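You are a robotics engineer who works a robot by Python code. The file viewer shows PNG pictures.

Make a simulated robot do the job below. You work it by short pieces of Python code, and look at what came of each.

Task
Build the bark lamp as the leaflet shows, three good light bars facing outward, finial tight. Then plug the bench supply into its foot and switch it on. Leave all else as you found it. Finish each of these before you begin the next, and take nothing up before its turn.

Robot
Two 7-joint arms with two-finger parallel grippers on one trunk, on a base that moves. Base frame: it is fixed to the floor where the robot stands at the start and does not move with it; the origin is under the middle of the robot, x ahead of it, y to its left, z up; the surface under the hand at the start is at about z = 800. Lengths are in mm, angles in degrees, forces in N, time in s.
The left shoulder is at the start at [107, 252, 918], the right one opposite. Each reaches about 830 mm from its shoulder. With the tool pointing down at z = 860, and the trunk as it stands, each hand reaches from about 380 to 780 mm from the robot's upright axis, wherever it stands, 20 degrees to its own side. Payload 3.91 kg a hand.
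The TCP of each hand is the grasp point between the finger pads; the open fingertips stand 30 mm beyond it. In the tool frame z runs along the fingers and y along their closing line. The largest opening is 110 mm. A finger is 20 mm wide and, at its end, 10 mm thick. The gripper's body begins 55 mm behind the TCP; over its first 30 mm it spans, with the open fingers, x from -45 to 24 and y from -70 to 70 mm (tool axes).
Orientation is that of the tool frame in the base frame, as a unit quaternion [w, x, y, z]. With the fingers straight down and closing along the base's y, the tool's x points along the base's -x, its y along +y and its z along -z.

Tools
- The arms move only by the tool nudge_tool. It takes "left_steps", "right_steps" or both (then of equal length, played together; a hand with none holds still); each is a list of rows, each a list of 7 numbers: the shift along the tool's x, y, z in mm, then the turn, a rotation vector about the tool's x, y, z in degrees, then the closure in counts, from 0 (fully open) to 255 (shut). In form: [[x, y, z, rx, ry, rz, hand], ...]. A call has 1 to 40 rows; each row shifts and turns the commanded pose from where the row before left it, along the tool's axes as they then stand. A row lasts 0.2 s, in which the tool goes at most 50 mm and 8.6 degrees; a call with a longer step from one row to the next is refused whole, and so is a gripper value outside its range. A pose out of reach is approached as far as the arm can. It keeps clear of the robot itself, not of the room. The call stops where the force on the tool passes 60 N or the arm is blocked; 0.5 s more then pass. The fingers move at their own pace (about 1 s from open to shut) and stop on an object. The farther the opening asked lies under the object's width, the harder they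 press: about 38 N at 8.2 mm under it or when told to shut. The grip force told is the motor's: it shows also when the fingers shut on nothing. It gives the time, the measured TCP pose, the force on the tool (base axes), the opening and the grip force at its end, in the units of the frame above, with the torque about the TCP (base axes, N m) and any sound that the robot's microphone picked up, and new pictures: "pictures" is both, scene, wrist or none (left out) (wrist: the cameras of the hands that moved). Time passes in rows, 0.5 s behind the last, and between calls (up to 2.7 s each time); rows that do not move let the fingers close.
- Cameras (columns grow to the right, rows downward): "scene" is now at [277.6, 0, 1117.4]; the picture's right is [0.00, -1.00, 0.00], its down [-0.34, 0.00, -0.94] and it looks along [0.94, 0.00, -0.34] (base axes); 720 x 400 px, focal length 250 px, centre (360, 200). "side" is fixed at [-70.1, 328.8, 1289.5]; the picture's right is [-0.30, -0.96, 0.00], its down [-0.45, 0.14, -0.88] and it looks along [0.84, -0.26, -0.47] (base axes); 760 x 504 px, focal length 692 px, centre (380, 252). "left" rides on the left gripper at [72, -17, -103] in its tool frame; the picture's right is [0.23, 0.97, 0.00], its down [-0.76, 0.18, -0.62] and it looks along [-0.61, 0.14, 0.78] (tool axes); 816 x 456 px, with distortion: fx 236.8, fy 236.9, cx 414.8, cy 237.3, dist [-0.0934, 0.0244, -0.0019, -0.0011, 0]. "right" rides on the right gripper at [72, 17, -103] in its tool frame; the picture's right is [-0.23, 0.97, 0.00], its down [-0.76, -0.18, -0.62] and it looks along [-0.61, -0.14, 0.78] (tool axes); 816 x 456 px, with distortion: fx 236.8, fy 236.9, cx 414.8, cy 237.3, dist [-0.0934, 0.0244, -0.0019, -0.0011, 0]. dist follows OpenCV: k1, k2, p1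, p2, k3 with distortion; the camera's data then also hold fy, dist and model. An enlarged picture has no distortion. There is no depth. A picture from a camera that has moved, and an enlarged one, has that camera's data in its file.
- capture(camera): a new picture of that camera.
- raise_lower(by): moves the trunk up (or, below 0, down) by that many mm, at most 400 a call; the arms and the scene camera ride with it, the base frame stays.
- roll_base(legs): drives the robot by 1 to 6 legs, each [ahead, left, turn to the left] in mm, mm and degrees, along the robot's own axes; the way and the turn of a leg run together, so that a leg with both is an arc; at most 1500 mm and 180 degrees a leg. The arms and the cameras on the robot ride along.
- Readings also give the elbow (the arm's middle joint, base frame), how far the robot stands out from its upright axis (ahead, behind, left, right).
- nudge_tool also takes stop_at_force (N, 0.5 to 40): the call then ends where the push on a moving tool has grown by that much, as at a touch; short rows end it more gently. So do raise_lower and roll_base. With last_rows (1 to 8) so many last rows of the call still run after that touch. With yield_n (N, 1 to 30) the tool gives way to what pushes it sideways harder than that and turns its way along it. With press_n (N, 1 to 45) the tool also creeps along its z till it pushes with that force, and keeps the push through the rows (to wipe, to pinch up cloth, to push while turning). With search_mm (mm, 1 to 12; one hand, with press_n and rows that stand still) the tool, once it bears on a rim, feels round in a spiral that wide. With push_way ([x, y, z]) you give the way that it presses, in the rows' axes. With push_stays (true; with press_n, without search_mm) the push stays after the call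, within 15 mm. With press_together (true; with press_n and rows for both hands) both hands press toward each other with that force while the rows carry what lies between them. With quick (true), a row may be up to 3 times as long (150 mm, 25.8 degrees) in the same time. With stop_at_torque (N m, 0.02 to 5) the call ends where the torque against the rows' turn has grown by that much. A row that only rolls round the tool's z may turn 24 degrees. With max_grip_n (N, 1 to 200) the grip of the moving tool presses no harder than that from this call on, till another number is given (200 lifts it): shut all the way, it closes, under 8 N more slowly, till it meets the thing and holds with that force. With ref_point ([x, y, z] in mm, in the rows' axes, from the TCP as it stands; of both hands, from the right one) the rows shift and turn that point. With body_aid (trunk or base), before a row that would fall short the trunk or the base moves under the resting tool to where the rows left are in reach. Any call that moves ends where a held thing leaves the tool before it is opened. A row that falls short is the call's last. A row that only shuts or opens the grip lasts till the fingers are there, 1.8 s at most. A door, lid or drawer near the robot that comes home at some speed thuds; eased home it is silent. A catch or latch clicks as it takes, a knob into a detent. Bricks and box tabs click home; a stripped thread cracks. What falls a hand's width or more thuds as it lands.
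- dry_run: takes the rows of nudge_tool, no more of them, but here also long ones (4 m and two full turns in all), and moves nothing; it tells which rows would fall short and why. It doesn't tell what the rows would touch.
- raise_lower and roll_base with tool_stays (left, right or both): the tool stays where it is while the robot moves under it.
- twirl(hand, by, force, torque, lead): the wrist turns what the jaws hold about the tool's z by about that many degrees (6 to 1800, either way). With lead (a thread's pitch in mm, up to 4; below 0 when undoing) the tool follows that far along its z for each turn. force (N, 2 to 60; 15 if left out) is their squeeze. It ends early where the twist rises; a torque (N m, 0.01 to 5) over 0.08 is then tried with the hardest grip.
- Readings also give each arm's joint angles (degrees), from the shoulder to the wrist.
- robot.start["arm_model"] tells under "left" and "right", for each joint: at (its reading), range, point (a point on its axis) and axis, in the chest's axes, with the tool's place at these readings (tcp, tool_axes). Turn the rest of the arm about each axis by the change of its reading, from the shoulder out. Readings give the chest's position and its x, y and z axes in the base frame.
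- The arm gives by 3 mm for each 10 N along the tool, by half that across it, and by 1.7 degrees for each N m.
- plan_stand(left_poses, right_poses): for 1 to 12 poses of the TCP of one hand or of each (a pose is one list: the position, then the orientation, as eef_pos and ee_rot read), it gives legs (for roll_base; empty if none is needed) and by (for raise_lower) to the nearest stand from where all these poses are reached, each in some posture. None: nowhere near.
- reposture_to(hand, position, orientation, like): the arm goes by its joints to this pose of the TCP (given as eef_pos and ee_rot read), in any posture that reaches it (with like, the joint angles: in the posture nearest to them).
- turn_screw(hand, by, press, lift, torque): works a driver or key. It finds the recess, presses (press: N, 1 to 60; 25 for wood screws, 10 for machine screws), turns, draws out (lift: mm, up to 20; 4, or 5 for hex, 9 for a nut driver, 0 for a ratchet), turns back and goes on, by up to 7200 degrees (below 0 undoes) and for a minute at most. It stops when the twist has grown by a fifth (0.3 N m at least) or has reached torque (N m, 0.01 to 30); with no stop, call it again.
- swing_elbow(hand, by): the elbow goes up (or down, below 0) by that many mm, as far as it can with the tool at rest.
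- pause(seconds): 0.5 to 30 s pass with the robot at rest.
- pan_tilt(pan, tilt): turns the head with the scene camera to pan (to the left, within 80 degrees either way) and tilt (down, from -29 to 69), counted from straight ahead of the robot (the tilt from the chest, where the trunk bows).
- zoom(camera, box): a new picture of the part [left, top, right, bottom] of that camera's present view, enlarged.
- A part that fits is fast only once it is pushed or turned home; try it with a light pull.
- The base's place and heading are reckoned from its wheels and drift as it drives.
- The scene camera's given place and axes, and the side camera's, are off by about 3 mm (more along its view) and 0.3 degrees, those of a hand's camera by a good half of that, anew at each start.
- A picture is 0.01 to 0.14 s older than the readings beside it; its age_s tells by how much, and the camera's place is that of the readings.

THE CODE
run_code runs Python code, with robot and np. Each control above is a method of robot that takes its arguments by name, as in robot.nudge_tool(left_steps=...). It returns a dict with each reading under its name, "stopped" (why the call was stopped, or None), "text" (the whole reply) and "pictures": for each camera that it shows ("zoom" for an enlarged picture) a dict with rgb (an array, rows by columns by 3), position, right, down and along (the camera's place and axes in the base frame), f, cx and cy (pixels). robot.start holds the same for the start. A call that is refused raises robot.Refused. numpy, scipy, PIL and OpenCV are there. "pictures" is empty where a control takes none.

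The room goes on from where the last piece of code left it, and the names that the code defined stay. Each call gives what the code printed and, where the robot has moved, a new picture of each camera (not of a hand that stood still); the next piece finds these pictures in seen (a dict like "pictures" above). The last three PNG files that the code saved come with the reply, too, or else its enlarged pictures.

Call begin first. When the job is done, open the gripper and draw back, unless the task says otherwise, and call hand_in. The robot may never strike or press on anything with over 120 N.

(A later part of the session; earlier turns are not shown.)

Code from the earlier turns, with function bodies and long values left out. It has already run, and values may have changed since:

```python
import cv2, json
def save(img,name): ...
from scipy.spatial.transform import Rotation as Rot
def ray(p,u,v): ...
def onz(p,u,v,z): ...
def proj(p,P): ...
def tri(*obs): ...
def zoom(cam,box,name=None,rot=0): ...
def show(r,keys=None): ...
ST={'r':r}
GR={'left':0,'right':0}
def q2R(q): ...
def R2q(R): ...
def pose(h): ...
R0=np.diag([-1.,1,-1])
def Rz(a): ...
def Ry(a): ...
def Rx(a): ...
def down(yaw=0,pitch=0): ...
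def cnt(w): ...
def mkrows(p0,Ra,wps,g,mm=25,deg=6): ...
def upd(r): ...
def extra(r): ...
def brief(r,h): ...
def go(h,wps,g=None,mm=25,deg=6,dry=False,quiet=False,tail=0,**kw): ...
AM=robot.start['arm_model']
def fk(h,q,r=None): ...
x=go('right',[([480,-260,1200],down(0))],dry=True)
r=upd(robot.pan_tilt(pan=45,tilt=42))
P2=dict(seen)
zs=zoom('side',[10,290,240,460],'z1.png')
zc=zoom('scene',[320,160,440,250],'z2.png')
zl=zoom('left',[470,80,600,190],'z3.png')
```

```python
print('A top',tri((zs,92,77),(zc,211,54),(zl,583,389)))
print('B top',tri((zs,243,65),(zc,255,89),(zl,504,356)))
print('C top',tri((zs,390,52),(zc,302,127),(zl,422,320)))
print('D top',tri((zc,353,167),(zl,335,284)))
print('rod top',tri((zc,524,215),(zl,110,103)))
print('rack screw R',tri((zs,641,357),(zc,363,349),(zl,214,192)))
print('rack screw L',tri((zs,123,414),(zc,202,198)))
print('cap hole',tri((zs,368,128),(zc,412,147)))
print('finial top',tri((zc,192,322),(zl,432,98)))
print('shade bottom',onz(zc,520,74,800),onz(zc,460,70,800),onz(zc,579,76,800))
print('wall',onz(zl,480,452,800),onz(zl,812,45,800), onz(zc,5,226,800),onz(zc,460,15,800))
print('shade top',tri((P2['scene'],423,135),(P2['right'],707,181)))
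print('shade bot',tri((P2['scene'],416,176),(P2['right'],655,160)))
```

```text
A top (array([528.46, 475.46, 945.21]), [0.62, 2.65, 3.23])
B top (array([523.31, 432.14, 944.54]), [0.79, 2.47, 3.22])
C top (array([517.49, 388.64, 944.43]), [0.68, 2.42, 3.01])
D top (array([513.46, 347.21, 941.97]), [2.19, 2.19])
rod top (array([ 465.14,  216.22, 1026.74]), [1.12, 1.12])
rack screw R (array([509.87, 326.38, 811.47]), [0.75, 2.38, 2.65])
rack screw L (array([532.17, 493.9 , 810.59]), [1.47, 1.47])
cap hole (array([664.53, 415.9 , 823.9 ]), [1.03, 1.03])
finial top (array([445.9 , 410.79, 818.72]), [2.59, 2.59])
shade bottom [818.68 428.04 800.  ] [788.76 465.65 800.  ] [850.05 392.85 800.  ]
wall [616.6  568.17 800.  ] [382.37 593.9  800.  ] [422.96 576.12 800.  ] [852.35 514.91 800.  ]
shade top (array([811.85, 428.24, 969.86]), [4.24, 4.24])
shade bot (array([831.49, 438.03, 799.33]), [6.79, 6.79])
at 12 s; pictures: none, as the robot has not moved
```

```python
from scipy.optimize import least_squares
print('table corner',onz(P2['left'],665,47,800),onz(P2['left'],600,3,800))
def iks(h,p,R,n=40,r=None,seed=0):
    m=AM[h]; lo=np.array(m['range'])[:,0]; hi=np.array(m['range'])[:,1]; rs=np.random.RandomState(seed); out=[]
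    for i in range(n):
        q0=lo+(hi-lo)*(0.05+0.9*rs.rand(7))
        def f(q):
            a,b,c=fk(h,q,r); return np.r_[a-p,200*Rot.from_matrix(b.T@R).as_rotvec()]
        s=least_squares(f,q0,bounds=(lo,hi),max_nfev=60)
        if np.linalg.norm(s.fun)<1: out.append((s.x,fk(h,s.x,r)[2][3]))
    return sorted(out,key=lambda t:t[1][2])
import time
t0=time.time()
for p,R in [([528,475,955],down(-7)),([528,475,1100],down(-7)),([435,220,980],down(-7))]:
    print(p)
    for q,e in iks('left',np.array(p),R,25): print('  ',np.round(q),np.round(e))
print(time.time()-t0)
```

```text
table corner [310.99 596.57 800.  ] [291.23 440.17 800.  ]
[528, 475, 955]
   [  74.   51.  -25.   83.   59. -115.    4.] [ 243.  503. 1030.]
   [ 91.  -7.  57.  83. 120. 114. 111.] [ 371.  234. 1033.]
   [  91.   -7.   57.   83.  -60. -114.  -69.] [ 371.  234. 1034.]
   [  75.   52.  -27.   83.   61. -114.    4.] [ 241.  506. 1035.]
   [ 93.  -9.  60.  83. 116. 111. 109.] [ 374.  227. 1045.]
   [  96.  -10.   64.   83.  -67. -109.  -72.] [ 378.  220. 1057.]
   [  99.  -11.   68.   83.  -71. -106.  -73.] [ 381.  214. 1071.]
   [ 100.  -12.   70.   83.  -73. -104.  -74.] [ 382.  211. 1078.]
   [  87.   60.  -50.   83. -106.  103. -171.] [ 231.  531. 1084.]
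   [  92.   62.  -58.   83.   78. -100.   10.] [ 229.  535. 1099.]
   [  92.   62.  -58.   83. -102.  100. -170.] [ 229.  535. 1099.]
   [ 98.  64. -68.  83.  82. -96.  11.] [ 227.  539. 1116.]
   [112. -14.  87.  83.  93.  91. 104.] [ 389.  199. 1139.]
   [-54. 116.  73.  83.  96. -83.  11.] [ 228.  540. 1178.]
   [ 126.  -12.  108.   83. -103.  -76.  -75.] [ 386.  209. 1210.]
   [ -34.  122.   42.   83.  -71.   71. -172.] [ 237.  525. 1234.]
   [-32. 124.  37.  83. 112. -69.   7.] [ 239.  520. 1244.]
   [ 135.   -9.  120.   83. -114.  -67.  -71.] [ 378.  227. 1252.]
   [-26. 129.  25.  83. 121. -63.   4.] [ 248.  503. 1271.]
   [146.   0. 138.  83.  45.  55. 118.] [ 358.  273. 1304.]
   [-21. 145.   2.  83. -33.  50. 170.] [ 277.  444. 1321.]
   [150.   6. 147.  83.  31.  50. 127.] [ 343.  305. 1324.]
[528, 475, 1100]
   [ 114.   60.  -63.   78.  -97.  115. -170.] [ 251.  526. 1163.]
   [114.  -9.  64.  78.  97. 115. 106.] [ 393.  228. 1163.]
   [114.  -9.  64.  78.  96. 115. 106.] [ 393.  227. 1164.]
   [115.  -9.  65.  78.  96. 114. 106.] [ 393.  226. 1167.]
   [ 115.   -9.   66.   78.  -85. -114.  -75.] [ 393.  226. 1168.]
   [ 116.  -10.   67.   78.  -86. -113.  -75.] [ 392.  224. 1171.]
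   [ 119.   61.  -72.   78.   87. -112.   10.] [ 246.  529. 1177.]
   [ 123.  -12.   78.   78.  -95. -105.  -75.] [ 387.  213. 1207.]
   [ -39.  119.   76.   78.  100. -101.    9.] [ 231.  530. 1228.]
   [ 132.  -13.   91.   78. -105.  -96.  -73.] [ 378.  209. 1248.]
   [ -31.  120.   63.   78.  -74.   96. -172.] [ 226.  526. 1250.]
   [-16. 128.  36.  78. 119. -85.   4.] [ 221.  506. 1301.]
   [ 143.  -11.  108.   78. -120.  -85.  -68.] [ 357.  218. 1303.]
   [-10. 135.  21.  78. 130. -78.  -1.] [ 223.  482. 1335.]
   [ -8. 143.   8.  78. -38.  72. 172.] [ 229.  451. 1363.]
   [164.   5. 145.  78.  20.  66. 134.] [ 293.  300. 1389.]
[435, 220, 980]
   [  86.   44.  -51.  119. -101.  115. -121.] [ 293.  465. 1044.]
   [  87.   44.  -53.  119.   80. -114.   59.] [ 294.  468. 1052.]
   [  88.   45.  -54.  119.   80. -113.   59.] [ 294.  469. 1055.]
   [  99.   49.  -68.  119.  -94.  104. -120.] [ 294.  485. 1101.]
   [ 101.   49.  -70.  119.   86. -102.   61.] [ 293.  486. 1106.]
   [107.  51. -78. 119.  89. -98.  61.] [ 293.  491. 1128.]
   [ 121.   51.  -94.  119.  -87.   88. -119.] [ 291.  493. 1176.]
   [-44. 131.  68. 119.  99. -78.  60.] [ 288.  485. 1229.]
   [ -36.  134.   58.  119.  -78.   72. -122.] [ 286.  475. 1259.]
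   [-22. 144.  39. 119. 113. -57.  53.] [ 280.  435. 1328.]
   [ -19.  147.   34.  119.  -64.   53. -129.] [ 278.  420. 1345.]
18.843759059906006
at 12 s; pictures: none, as the robot has not moved
```

```python
go('left',[([465,217,1090],down(-7))],dry=True)
go('left',[([465,217,1090],down(-7))])
V={}
def zoomat(cam,P,half=34,name=None,rot=0,pic=None):
    p=pic or robot.capture(camera=cam)['pictures'][cam]
    u,v=proj(p,P); H,W=p['rgb'].shape[:2]
    hw=half*W/H
    u=np.clip(u,hw,W-hw); v=np.clip(v,half,H-half)
    return zoom(cam,[round(u-hw),round(v-half),round(u+hw),round(v+half)],name,rot)
V['a']=zoomat('left',[465,217,838],55,'z1.png')
go('left',[([465,217,1090],down(113))],dry=True)
go('left',[([465,217,1090],down(-127))],dry=True)
```

```text
every row is in reach
left t 13.6 pos [ 463.5  216.2 1088.9] z-axis [ 0.01 -0.   -1.  ] yaw -7.2 F [-0.1, -0.1, -0.6] T [-0.03, 0.02, 0.0] w 110.0 gf 0.1
   q [135.1, 46.5, -92.4, 108.4, 106.3, -96.8, 55.4] elbow [296.8, 474.1, 1230.7] stopped None ["left joints allow a turn about the tool's z of: [230.0, -120.0]"]
every row is in reach
every row is in reach
at 14 s; pictures: scene, left, side, z1.png
```

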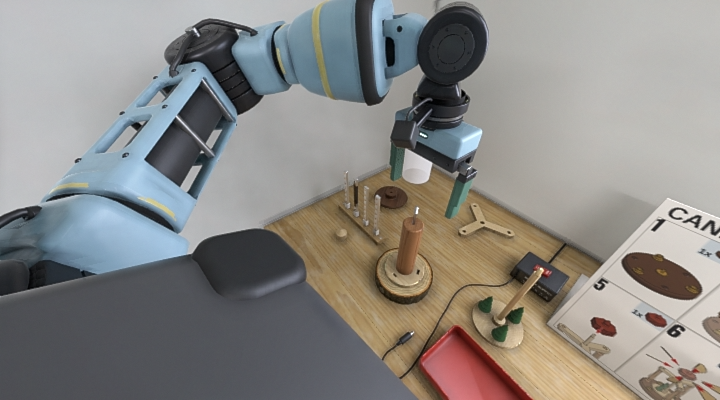

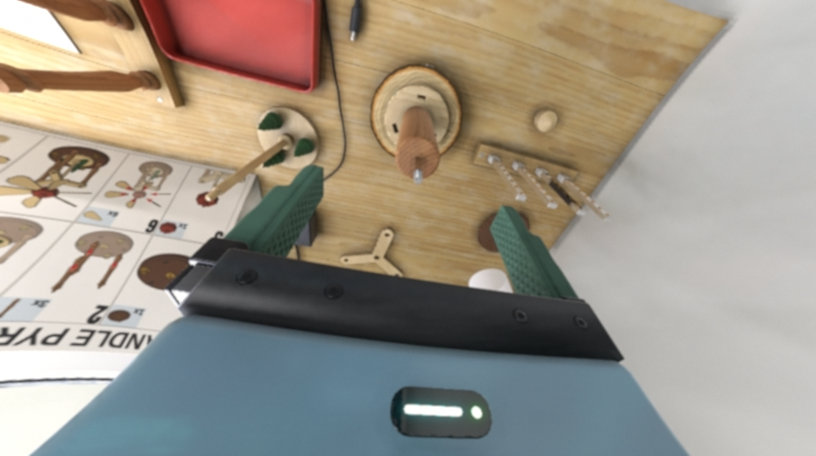

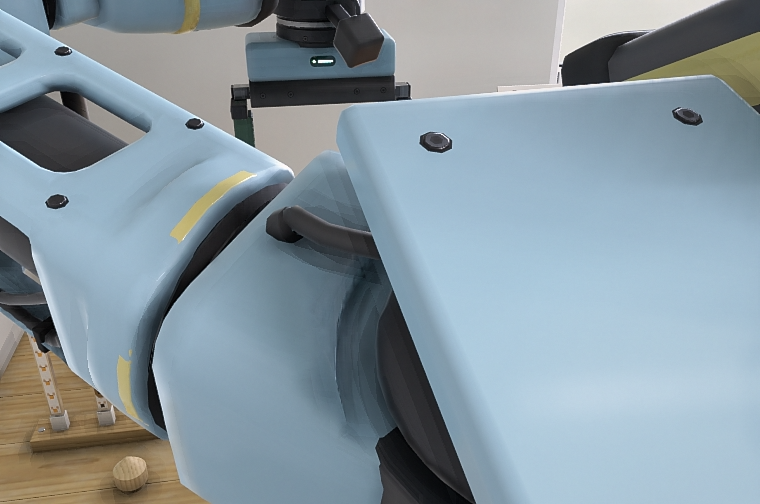

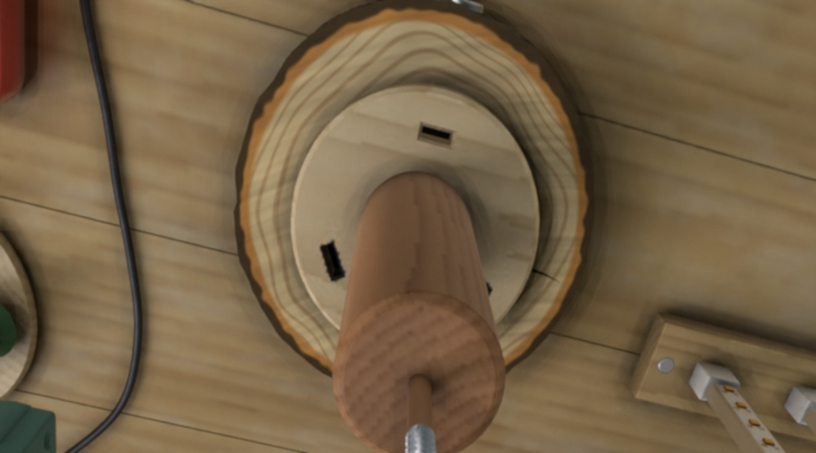

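```python
V['a2']=zoomat('left',[440,220,838],38)
go('left',[([465,217,1090],down(-127))],deg=8)
V['b']=zoomat('left',[472,230,838],38,'z1.png')
go('left',[([465,217,1090],down(-187))],deg=8)
V['d']=zoomat('left',[472,217,838],38,'z2.png')
```

```text
left t 17.2 pos [ 466.9  216.8 1089.9] z-axis [-0.  0. -1.] yaw -126.7 F [0.1, 0.4, 1.4] T [0.01, -0.02, -0.02] w 110.0 gf 0.1
   q [128.0, 46.0, -83.8, 107.3, 103.4, -101.9, -63.5] elbow [304.3, 473.1, 1208.7] stopped None ["left joints allow a turn about the tool's z of: [110.0, -240.0]"]
left t 19.1 pos [ 463.8  217.1 1089.4] z-axis [-0.  0. -1.] yaw 172.8 F [-0.1, 0.9, 0.3] T [0.0, -0.02, -0.04] w 110.0 gf 0.0
   q [124.0, 45.8, -78.7, 107.8, 101.5, -104.9, -123.1] elbow [308.5, 470.6, 1195.7] stopped None ["left joints allow a turn about the tool's z of: [50.0, -300.0]"]
at 19 s; pictures: scene, left, side, z1.png, z2.png
```

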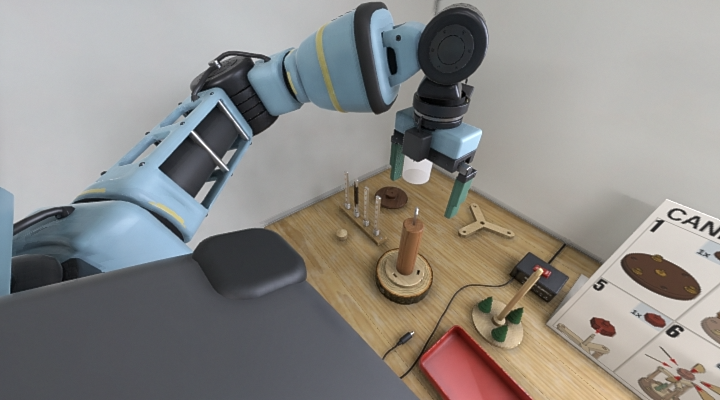

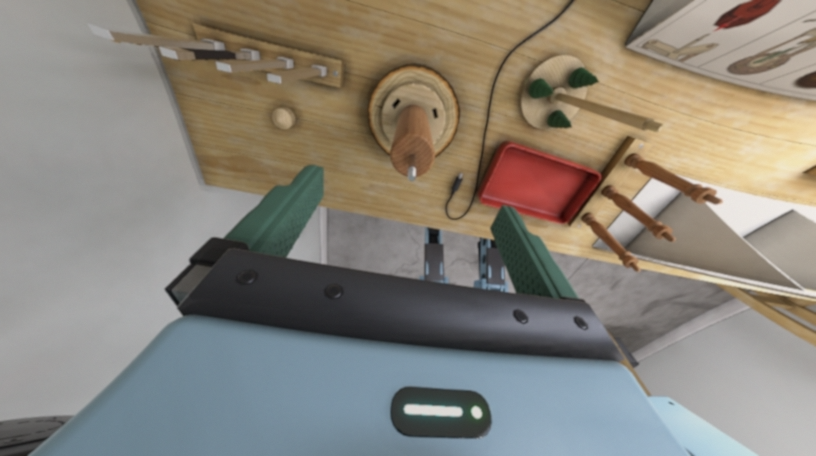

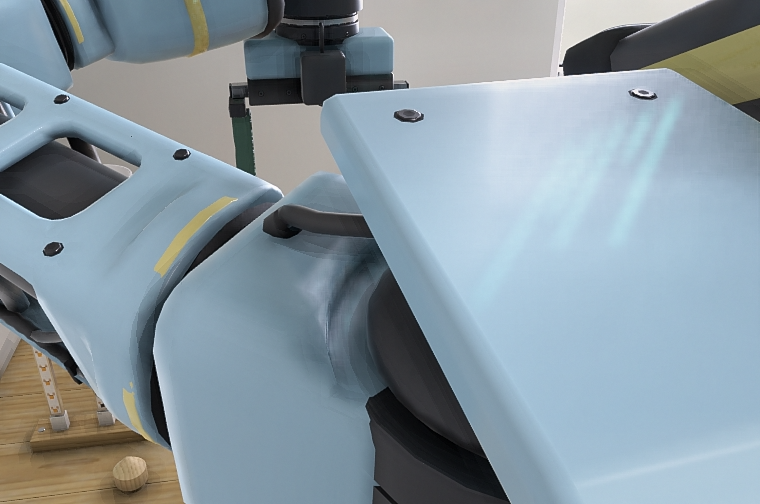

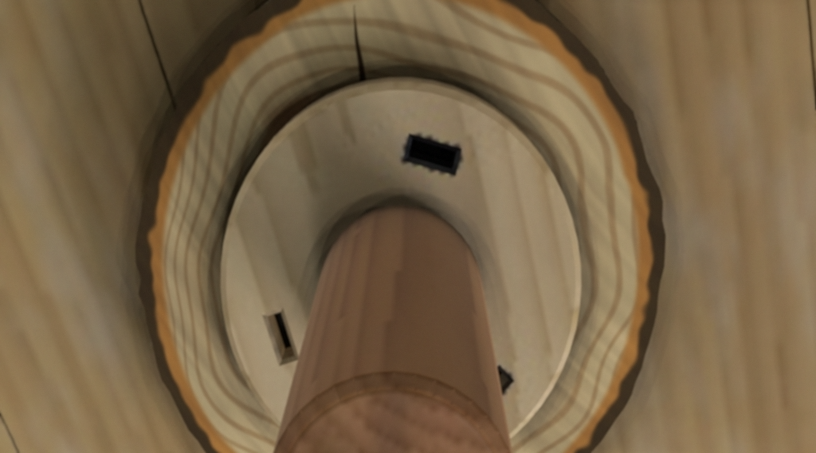

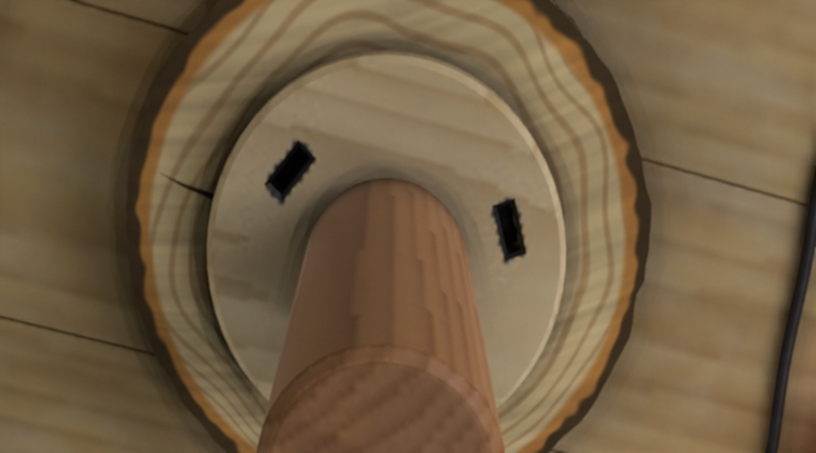

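```python
P3=dict(seen)
z=zoom('left',[320,170,640,330],'z1.png')
print([onz(P3['left'],u,v,800) for u,v in [(205,184),(330,210),(480,237),(620,263)]])
for (u,v) in [(433,229),(433,280),(488,240),(490,290)]:
    print([np.round(onz(P3['left'],u,v,zz)) for zz in (0,300,600)])
print(robot.plan_stand(left_poses=[[812,428,950]+R2q(down(-7))])['text'])
print(robot.plan_stand(left_poses=[[812,428,950]+R2q(down(10,45)),[812,428,1200]+R2q(down(10,45)),[465,217,1200]+R2q(down(10,45)),[465,217,980]+R2q(down(10,45))])['text'])
```

```text
[array([311.6 , 606.78, 800.  ]), array([275.79, 367.79, 800.  ]), array([240.44,  55.35, 800.  ]), array([ 195.94, -327.21,  800.  ])]
[array([-334.,   23.,    0.]), array([-115.,   74.,  300.]), array([105., 125., 600.])]
[array([-811.,  -51.,    0.]), array([-472.,   19.,  300.]), array([-133.,   88.,  600.])]
[array([-385., -352.,    0.]), array([-153., -207.,  300.]), array([ 79., -61., 600.])]
[array([-887., -525.,    0.]), array([-529., -337.,  300.]), array([-170., -148.,  600.])]
legs: [[225.0, 0.0, 0.0], [0.0, 0.0, -15.0]]
by: 0.0
legs: [[75.0, 300.0, 0.0], [0.0, 0.0, -30.0]]
by: 0.0
at 19 s; pictures: scene, side, z1.png
```

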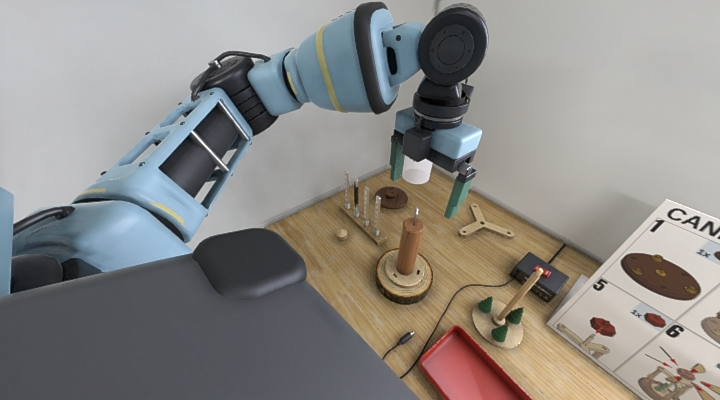

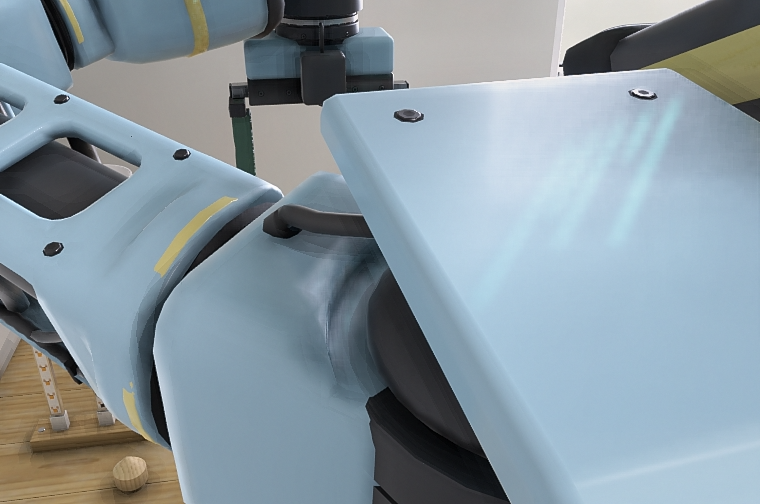

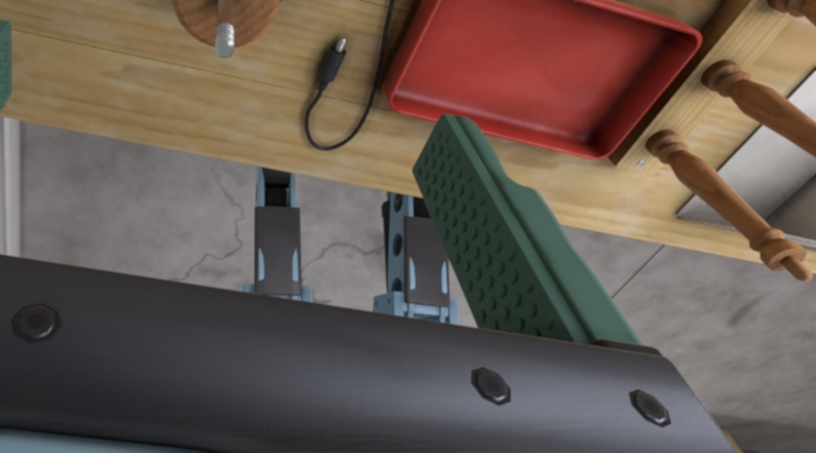

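```python
go('left',[([465,217,1100],down(-97)),([465,217,1100],down(-7))],deg=8)
r=upd(robot.roll_base(legs=[[-5,-70,0]])); print(r['text'])
```

```text
left t 24.2 pos [ 465.   215.7 1100.4] z-axis [-0. -0. -1.] yaw -6.8 F [-0.4, -0.9, -0.1] T [0.0, -0.04, -0.05] w 110.0 gf 0.1
   q [134.9, 46.0, -91.6, 106.8, 107.1, -98.0, 55.2] elbow [296.2, 469.7, 1241.2] stopped None ["left joints allow a turn about the tool's z of: [230.0, -120.0]"]
t: 25.9
left_eef_pos: [460.4, 145.7, 1100.3]
left_ee_rot: [-0.001, 0.061, 0.998, 0.0]
left_wrist_force: [0.2, 0.3, 1.2]
left_torque: [0.01, -0.01, 0.01]
left_width: 110.0
left_gripper_force: 0.1
left_joint angles: [134.9, 46.0, -91.6, 106.8, 107.0, -98.0, 55.0]
left_elbow: [293.7, 400.2, 1240.2]
right_eef_pos: [460.4, -332.2, 1363.3]
right_ee_rot: [0.037, -0.003, 0.999, 0.002]
right_wrist_force: [0.4, -0.7, -0.6]
right_torque: [-0.03, 0.01, -0.01]
right_width: 110.3
right_gripper_force: 0.0
right_joint angles: [-10.2, 146.6, 73.1, 70.1, -54.0, 115.3, -141.7]
right_elbow: [233.2, -485.0, 1390.0]
trunk travel left (down, up): [-416.0, 98.0]
robot x, y, heading: [-6.2, -71.6, 0.1]
stands out: [516.0, 284.0, 536.0, 488.0]
chest position: [35.9, -72.2, 1162.1]
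chest axes: [[0.9057, 0.0, -0.4239], [0.0002, 1.0, 0.0006], [0.4239, -0.0006, 0.9057]]
head pan, tilt: [45.0, 41.9]
at 26 s; pictures: scene, right, left, side
```

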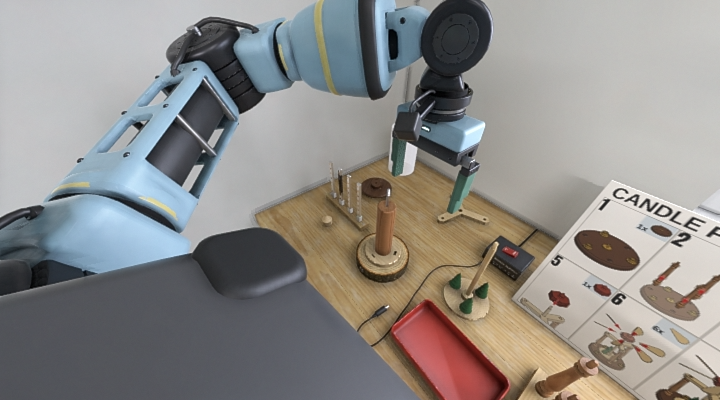

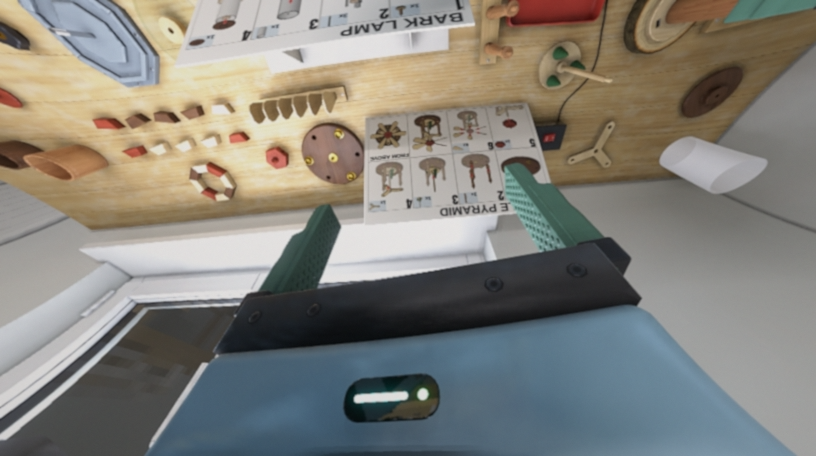

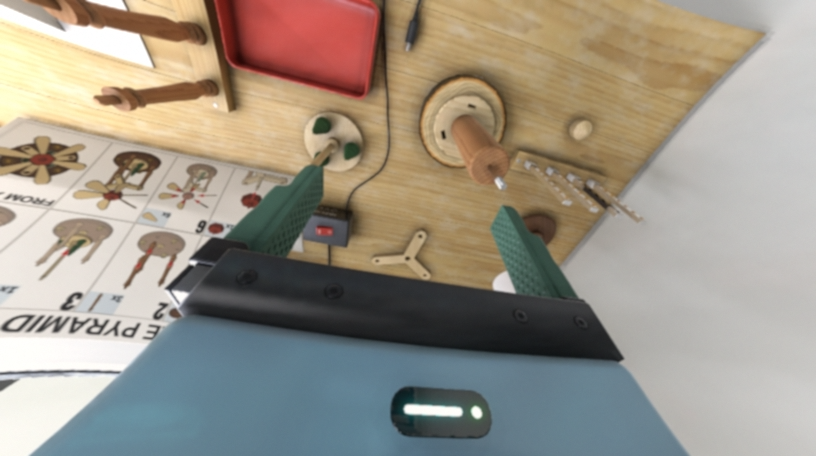

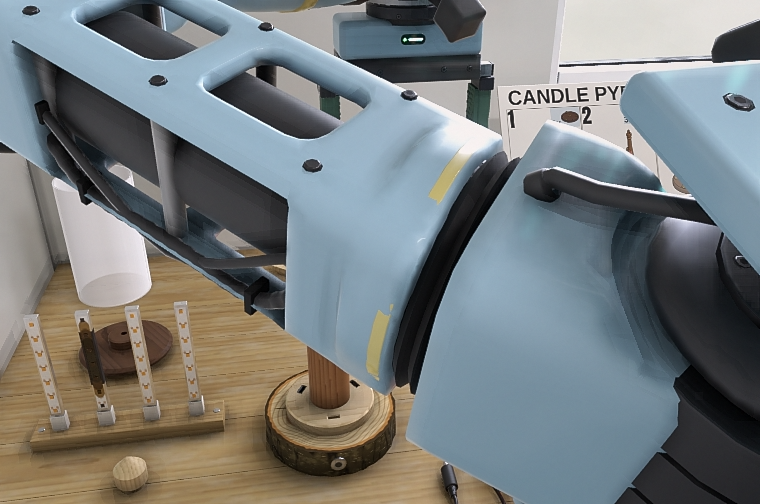

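```python
def ortho(p,c,z,half=50,sc=6,yaw=0):
    n=int(2*half*sc); ii,jj=np.mgrid[0:n,0:n]
    a=half-(ii+0.5)/sc; b=half-(jj+0.5)/sc
    cs,sn=np.cos(np.radians(yaw)),np.sin(np.radians(yaw))
    P=np.stack([c[0]+a*cs-b*sn,c[1]+a*sn+b*cs,np.full(a.shape,z)],-1).reshape(-1,3)
    uv=projv(p,P).reshape(n,n,2).astype(np.float32)
    return cv2.remap(p['rgb'],uv[...,0]-0.5,uv[...,1]-0.5,cv2.INTER_CUBIC)
def projv(p,P):
    P=np.atleast_2d(np.array(P,float))-np.array(p['position'])
    Z=P@np.array(p['along']); x=P@np.array(p['right'])/Z; y=P@np.array(p['down'])/Z
    if p.get('dist') is not None:
        k1,k2,p1,p2,k3=p['dist']; r2=x*x+y*y; s=1+k1*r2+k2*r2**2+k3*r2**3
        x,y=x*s+2*p1*x*y+p2*(r2+2*x*x),y*s+p1*(r2+2*y*y)+2*p2*x*y
    return np.stack([p['f']*x+p['cx'],p.get('fy',p['f'])*y+p['cy']],-1)
def snap(h,P,half=38,name=None,rot=0):
    z=dict(zoomat(h,P,half,name,rot)); 
    if h in('left','right'): z['tp'],z['tR']=pose(h)
    return z
CV=[]
for yw in [-7,53,108,-7,-67,-127,-187]:
    go('left',[([465,217,1085],down(yw))],deg=8,quiet=True,tail=2)
    a=snap('left',[465,217,838],45); b=snap('left',[465,217,1010],38)
    CV.append((yw,a,b)); print(yw,pose('left')[0],a['position'],ST['r']['left_joint angles'])
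ims=[ortho(a,[465,217],838,60,3.3) for yw,a,b in CV]
save(np.vstack([np.hstack(ims[:4]),np.hstack(ims[4:]+[ims[0]*0])]),'z1.png')
```

```text
-7 [ 464.8  216.4 1084.4] [ 390.7  209.4 1190.4] [132.6, 55.6, -91.4, 107.0, 103.6, -99.5, 45.6]
53 [ 464.5  218.4 1086.5] [ 435.4  150.7 1188.8] [135.5, 55.4, -95.3, 106.8, 104.5, -97.7, 105.0]
108 [ 465.3  216.2 1085.3] [ 503.6  153.2 1187.4] [138.4, 55.0, -99.3, 106.9, 105.7, -95.7, 159.6]
-7 [ 466.2  218.9 1083.2] [ 389.1  212.  1186.9] [131.6, 55.9, -91.2, 107.3, 102.6, -98.9, 45.1]
-67 [ 464.4  215.3 1086.5] [ 418.9  275.9 1189. ] [129.3, 55.2, -88.3, 107.0, 102.1, -100.8, -13.6]
-127 [ 464.9  217.  1084.8] [ 494.6  286.  1188.4] [126.7, 55.6, -84.3, 107.1, 101.2, -102.3, -74.0]
-187 [ 464.9  217.  1084.3] [ 538.8  226.  1187.4] [126.2, 55.3, -82.5, 106.8, 101.1, -104.0, -133.6]
at 41 s; pictures: scene, left, side, z1.png
```

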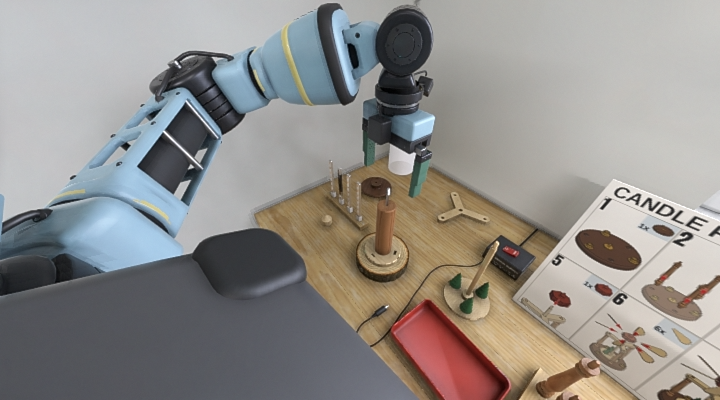

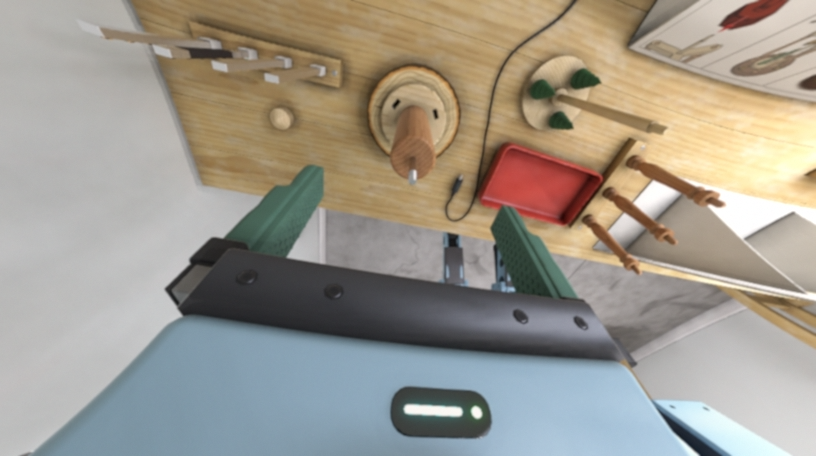

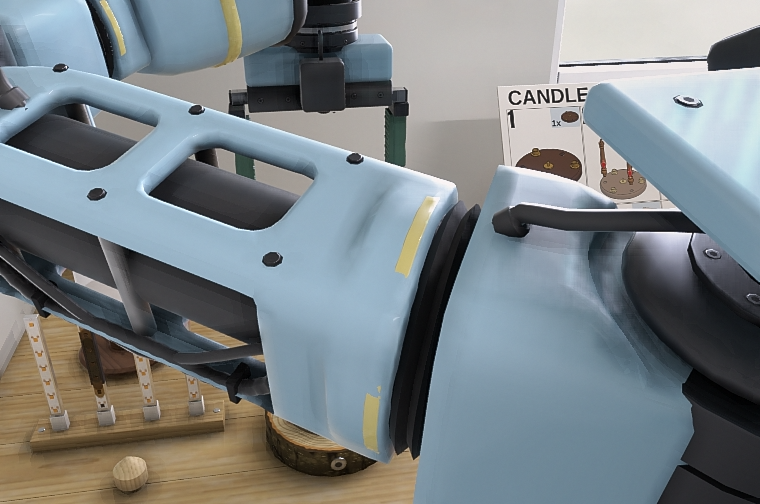

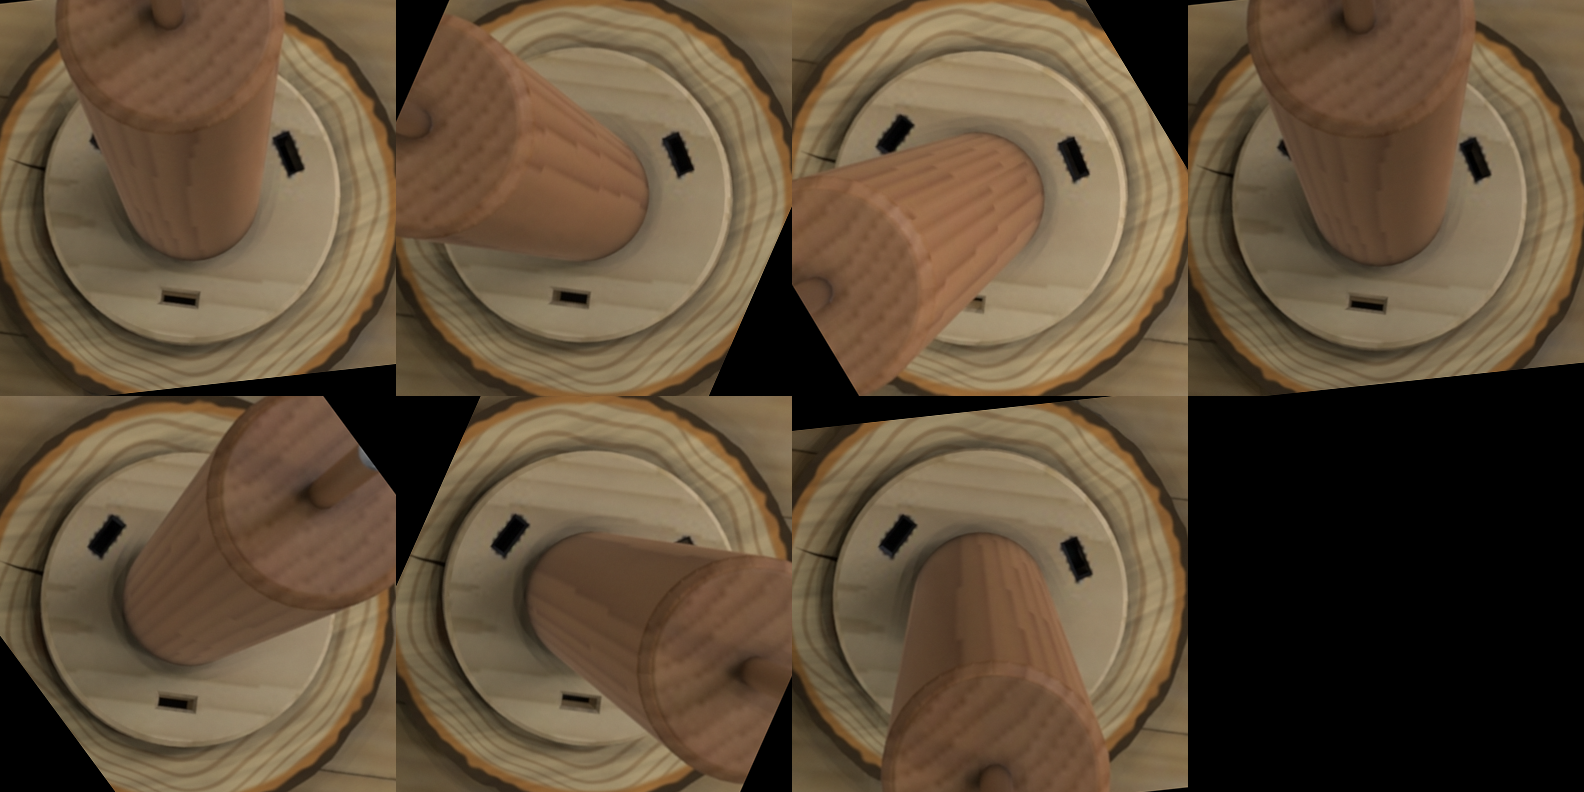

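```python
CMD={}
def sync(h): CMD[h]=pose(h)
sync('left'); sync('right')
def go(h,wps,g=None,mm=25,deg=6,dry=False,quiet=False,tail=0,**kw):
    if g is not None and not dry: GR[h]=g
    p,R=CMD[h]; gg=GR[h] if g is None else g
    rows=mkrows(p,R,wps,gg,mm,deg)+[[0,0,0,0,0,0,gg]]*tail
    if dry:
        r=robot.dry_run(**{h+'_steps':rows}); print(r['text']); return r
    for i in range(0,len(rows),40):
        r=upd(robot.nudge_tool(**{h+'_steps':rows[i:i+40]},**kw))
        if r['stopped']: break
    for p1,R1 in wps: p=np.array(p1,float); R=R if R1 is None else R1
    CMD[h]=(p,R)
    if r['stopped'] or 'out of reach' in r['text'] or 'press_n' in kw or 'yield_n' in kw: sync(h)
    if not quiet: brief(r,h)
    return r
def rel(h,d,**kw): return go(h,[(CMD[h][0]+np.array(d,float),None)],**kw)
def err(h):
    p,R=pose(h); return np.r_[p-CMD[h][0],Rot.from_matrix(R@CMD[h][1].T).as_rotvec(degrees=True)]
E=[]
go('left',[([465,217,1095],down(-97)),([465,217,1095],down(-7))],deg=8,g=cnt(32),quiet=True); E.append(err('left'))
go('left',[([490,290,1090],down(-7))],quiet=True); E.append(err('left'))
go('left',[([514,348,1080],down(-7))],quiet=True); E.append(err('left'))
for zz in (1060,1040,1020,1000):
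    go('left',[([514,348,zz],down(-7))],quiet=zz>1000); E.append(err('left'))
print(np.array(E)); print(np.mean(E,0))
zl=snap('left',[514,348,900],60,'z1.png')
zs=zoom('side',[10,280,250,460],'z2.png')
```

```text
left t 50.7 pos [ 512.8  349.  1002.2] z-axis [ 0.    0.01 -1.  ] yaw -7.0 F [-0.4, 0.4, -0.3] T [0.03, -0.03, 0.01] w 32.2 gf 0.0
   q [124.8, 63.4, -97.3, 91.7, 94.1, -91.5, 21.0] elbow [226.3, 466.0, 1184.6] stopped None ["left joints allow a turn about the tool's z of: [190.0, -150.0]"]
[[ 0.3   0.6   0.7   0.34 -0.14  0.12]
 [-0.3   0.5   1.3   0.34 -0.14 -0.11]
 [-0.8   1.4   1.2   0.22 -0.13 -0.11]
 [-0.3   1.4   1.8   0.46 -0.03  0.  ]
 [-0.5   1.7   1.4   0.46 -0.03  0.  ]
 [-1.7   0.3   0.5   0.46 -0.03  0.  ]
 [-1.2   1.    2.2   0.46 -0.03  0.  ]]
[-0.64  0.99  1.3   0.39 -0.07 -0.01]
at 51 s; pictures: scene, left, side, z1.png, z2.png
```

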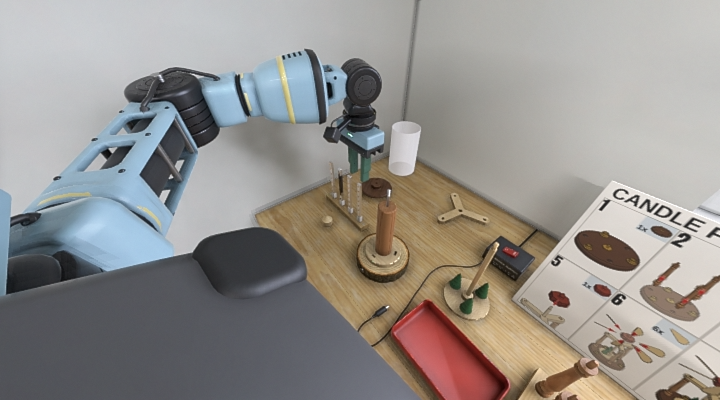

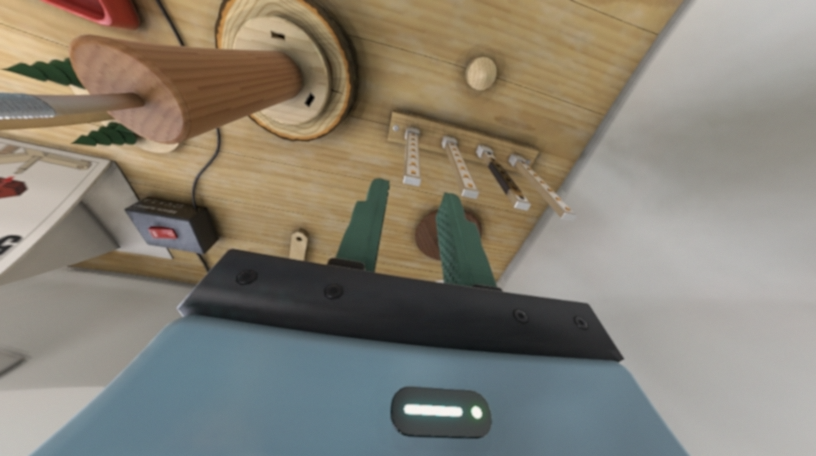

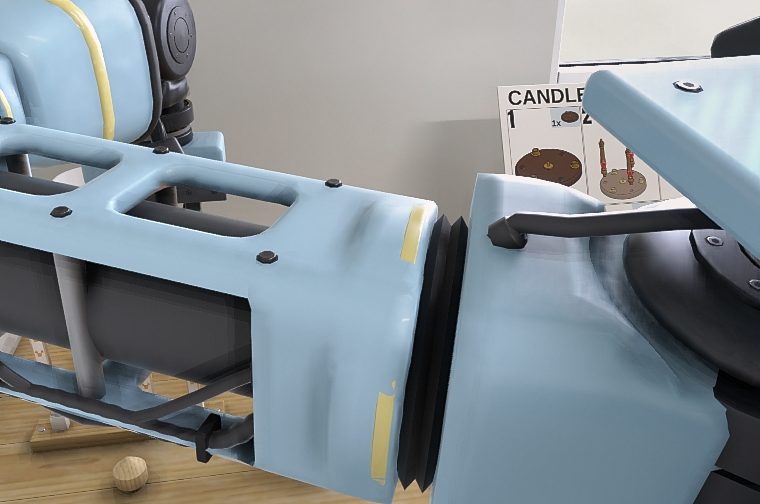

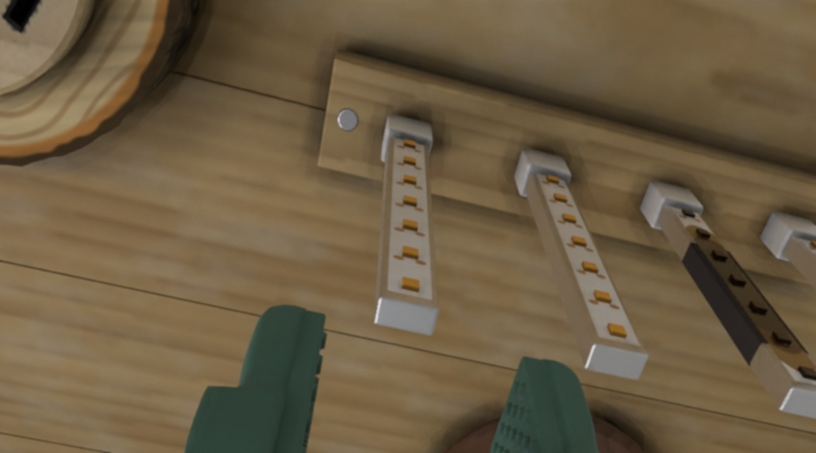

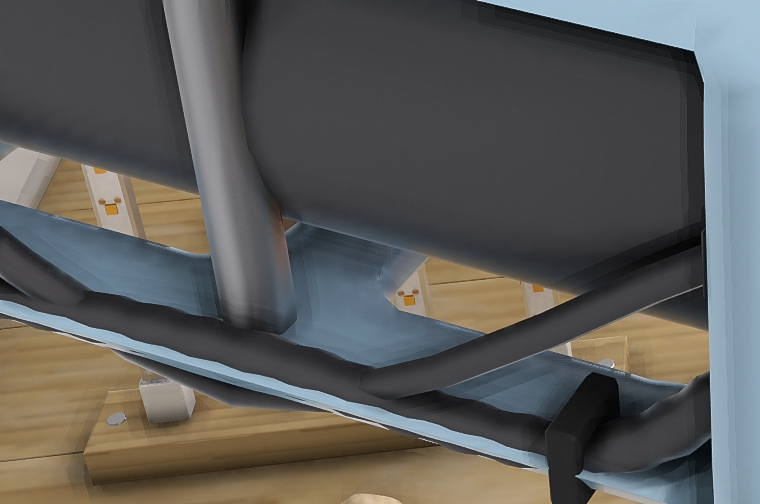

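```python
def adj(h,e):
    p,R=CMD[h]; CMD[h]=(p+e[:3],Rot.from_rotvec(e[3:],degrees=True).as_matrix()@R)
adj('left',np.mean(E,0))
def draw(p,pts,name=None,col=(255,0,0),img=None,lines=False):
    im=(p['rgb'] if img is None else img).copy()
    uv=projv(p,pts)-0.5
    for u,v in uv: cv2.circle(im,(int(round(u*8)),int(round(v*8))),14,col,-1,cv2.LINE_AA,3)
    if name: save(im,name)
    return im
# camera in tool frame (nominal), averaged over the views so far
obs=[x for c in CV for x in c[1:2]]+[zl]
ct=np.array([o['tR'].T@(o['position']-o['tp']) for o in obs]); print(ct)
CR=[o['tR'].T@np.stack([o['right'],o['down'],o['along']],1) for o in obs]
CRm=Rot.from_matrix(CR).mean().as_matrix(); print(np.round(CRm,4).tolist()); print([np.round(Rot.from_matrix(c@CRm.T).as_rotvec(degrees=True),2).tolist() for c in CR])
go('left',[([514,348,1000],down(-7))],tail=2)
zl=snap('left',[514,348,950],45)
def toolcam(p,h='left'):
    q=dict(p); q['position']=CT[h][0]; q['right'],q['down'],q['along']=CT[h][1].T; return q
CT={'left':(np.array([72.,-17,-103]),CRm)}
w=ST['r']['left_width']/2
fp=[[x,s*w,zz] for x in(-10,10) for s in(-1,1) for zz in (30,20,10,0)]
im=draw(toolcam(zl),fp,'z1.png')
```

```text
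[[  72.91  -15.99 -105.85]
 [  71.7   -17.59 -102.2 ]
 [  71.82  -16.53 -102.12]
 [  74.55  -16.62 -104.46]
 [  74.14  -17.73 -102.16]
 [  72.66  -17.41 -103.89]
 [  71.84  -17.91 -103.39]
 [  72.24  -16.   -102.7 ]]
[[0.2275, -0.7612, -0.6073], [0.9738, 0.1786, 0.141], [0.0011, -0.6235, 0.7818]]
[[0.04, -0.02, -0.08], [-0.07, -0.08, -0.1], [0.14, -0.05, 0.07], [0.09, 0.13, -0.17], [-0.13, 0.09, 0.14], [-0.08, -0.04, -0.02], [-0.05, 0.03, -0.04], [0.07, -0.06, 0.21]]
left t 51.4 pos [ 514.4  347.7 1000.3] z-axis [ 0.   -0.01 -1.  ] yaw -7.0 F [-0.2, -0.2, -0.1] T [-0.01, 0.0, -0.04] w 32.2 gf 0.0
   q [124.5, 63.4, -97.1, 91.4, 94.5, -91.1, 20.7] elbow [226.6, 465.0, 1178.2] stopped None ["left joints allow a turn about the tool's z of: [190.0, -150.0]"]
at 51 s; pictures: scene, side, z1.png
```

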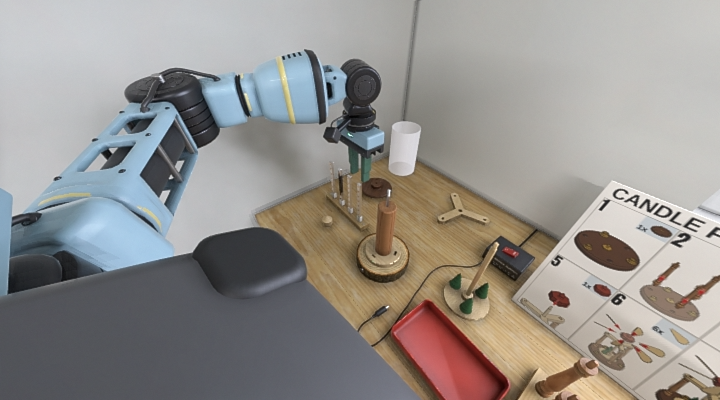

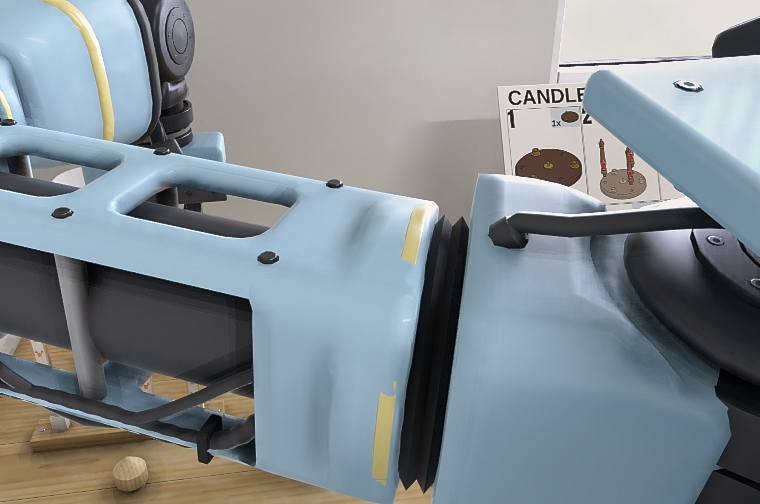

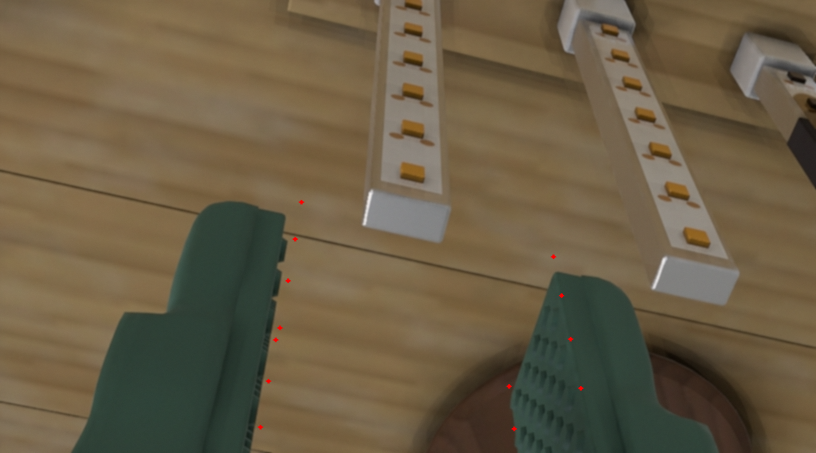

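```python
ims=[]
for yw,a,b in CV:
    ims.append(ortho(b,[465,218],1027,15,10))
save(np.vstack([np.hstack(ims[:4]),np.hstack(ims[4:]+[ims[0]*0])]),'z1.png')
for uv in [(369,191),(450,205),(442,241),(363,227),(406,216)]: print(onz(zl,*uv,944.5))
zl2=snap('left',[514,348,815],38,'z2.png')
```

```text
[510.77 342.27 944.5 ]
[511.66 354.27 944.5 ]
[517.5  353.81 944.5 ]
[516.52 341.86 944.5 ]
[514.08 348.03 944.5 ]
at 51 s; pictures: z1.png, z2.png
```

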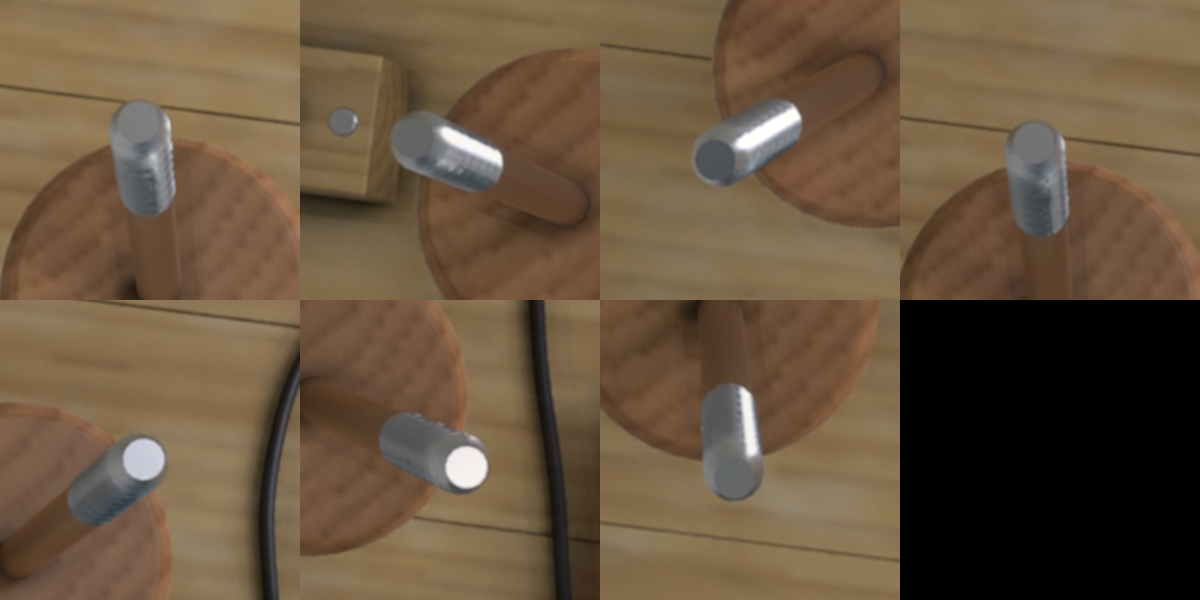

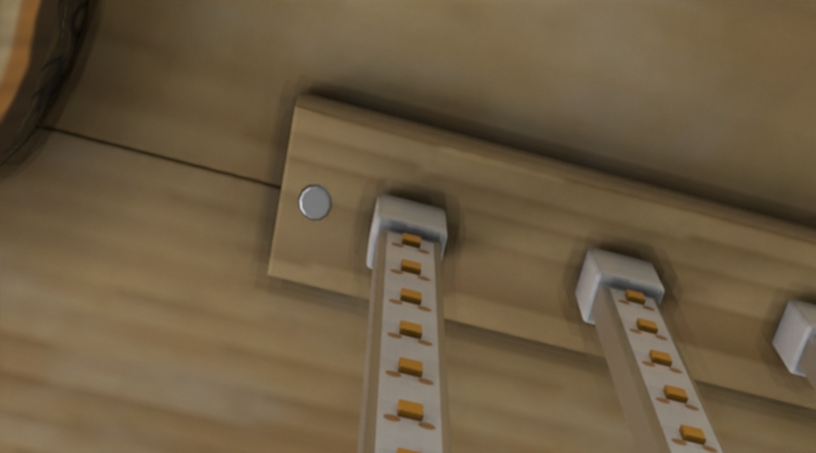

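```python
zf=snap('left',[445,220,838],38,'z1.png')
save(CV[0][1]['rgb'],'z2.png'); save(CV[3][1]['rgb'],'z3.png')
```

```text
at 51 s; pictures: z1.png, z2.png, z3.png
```

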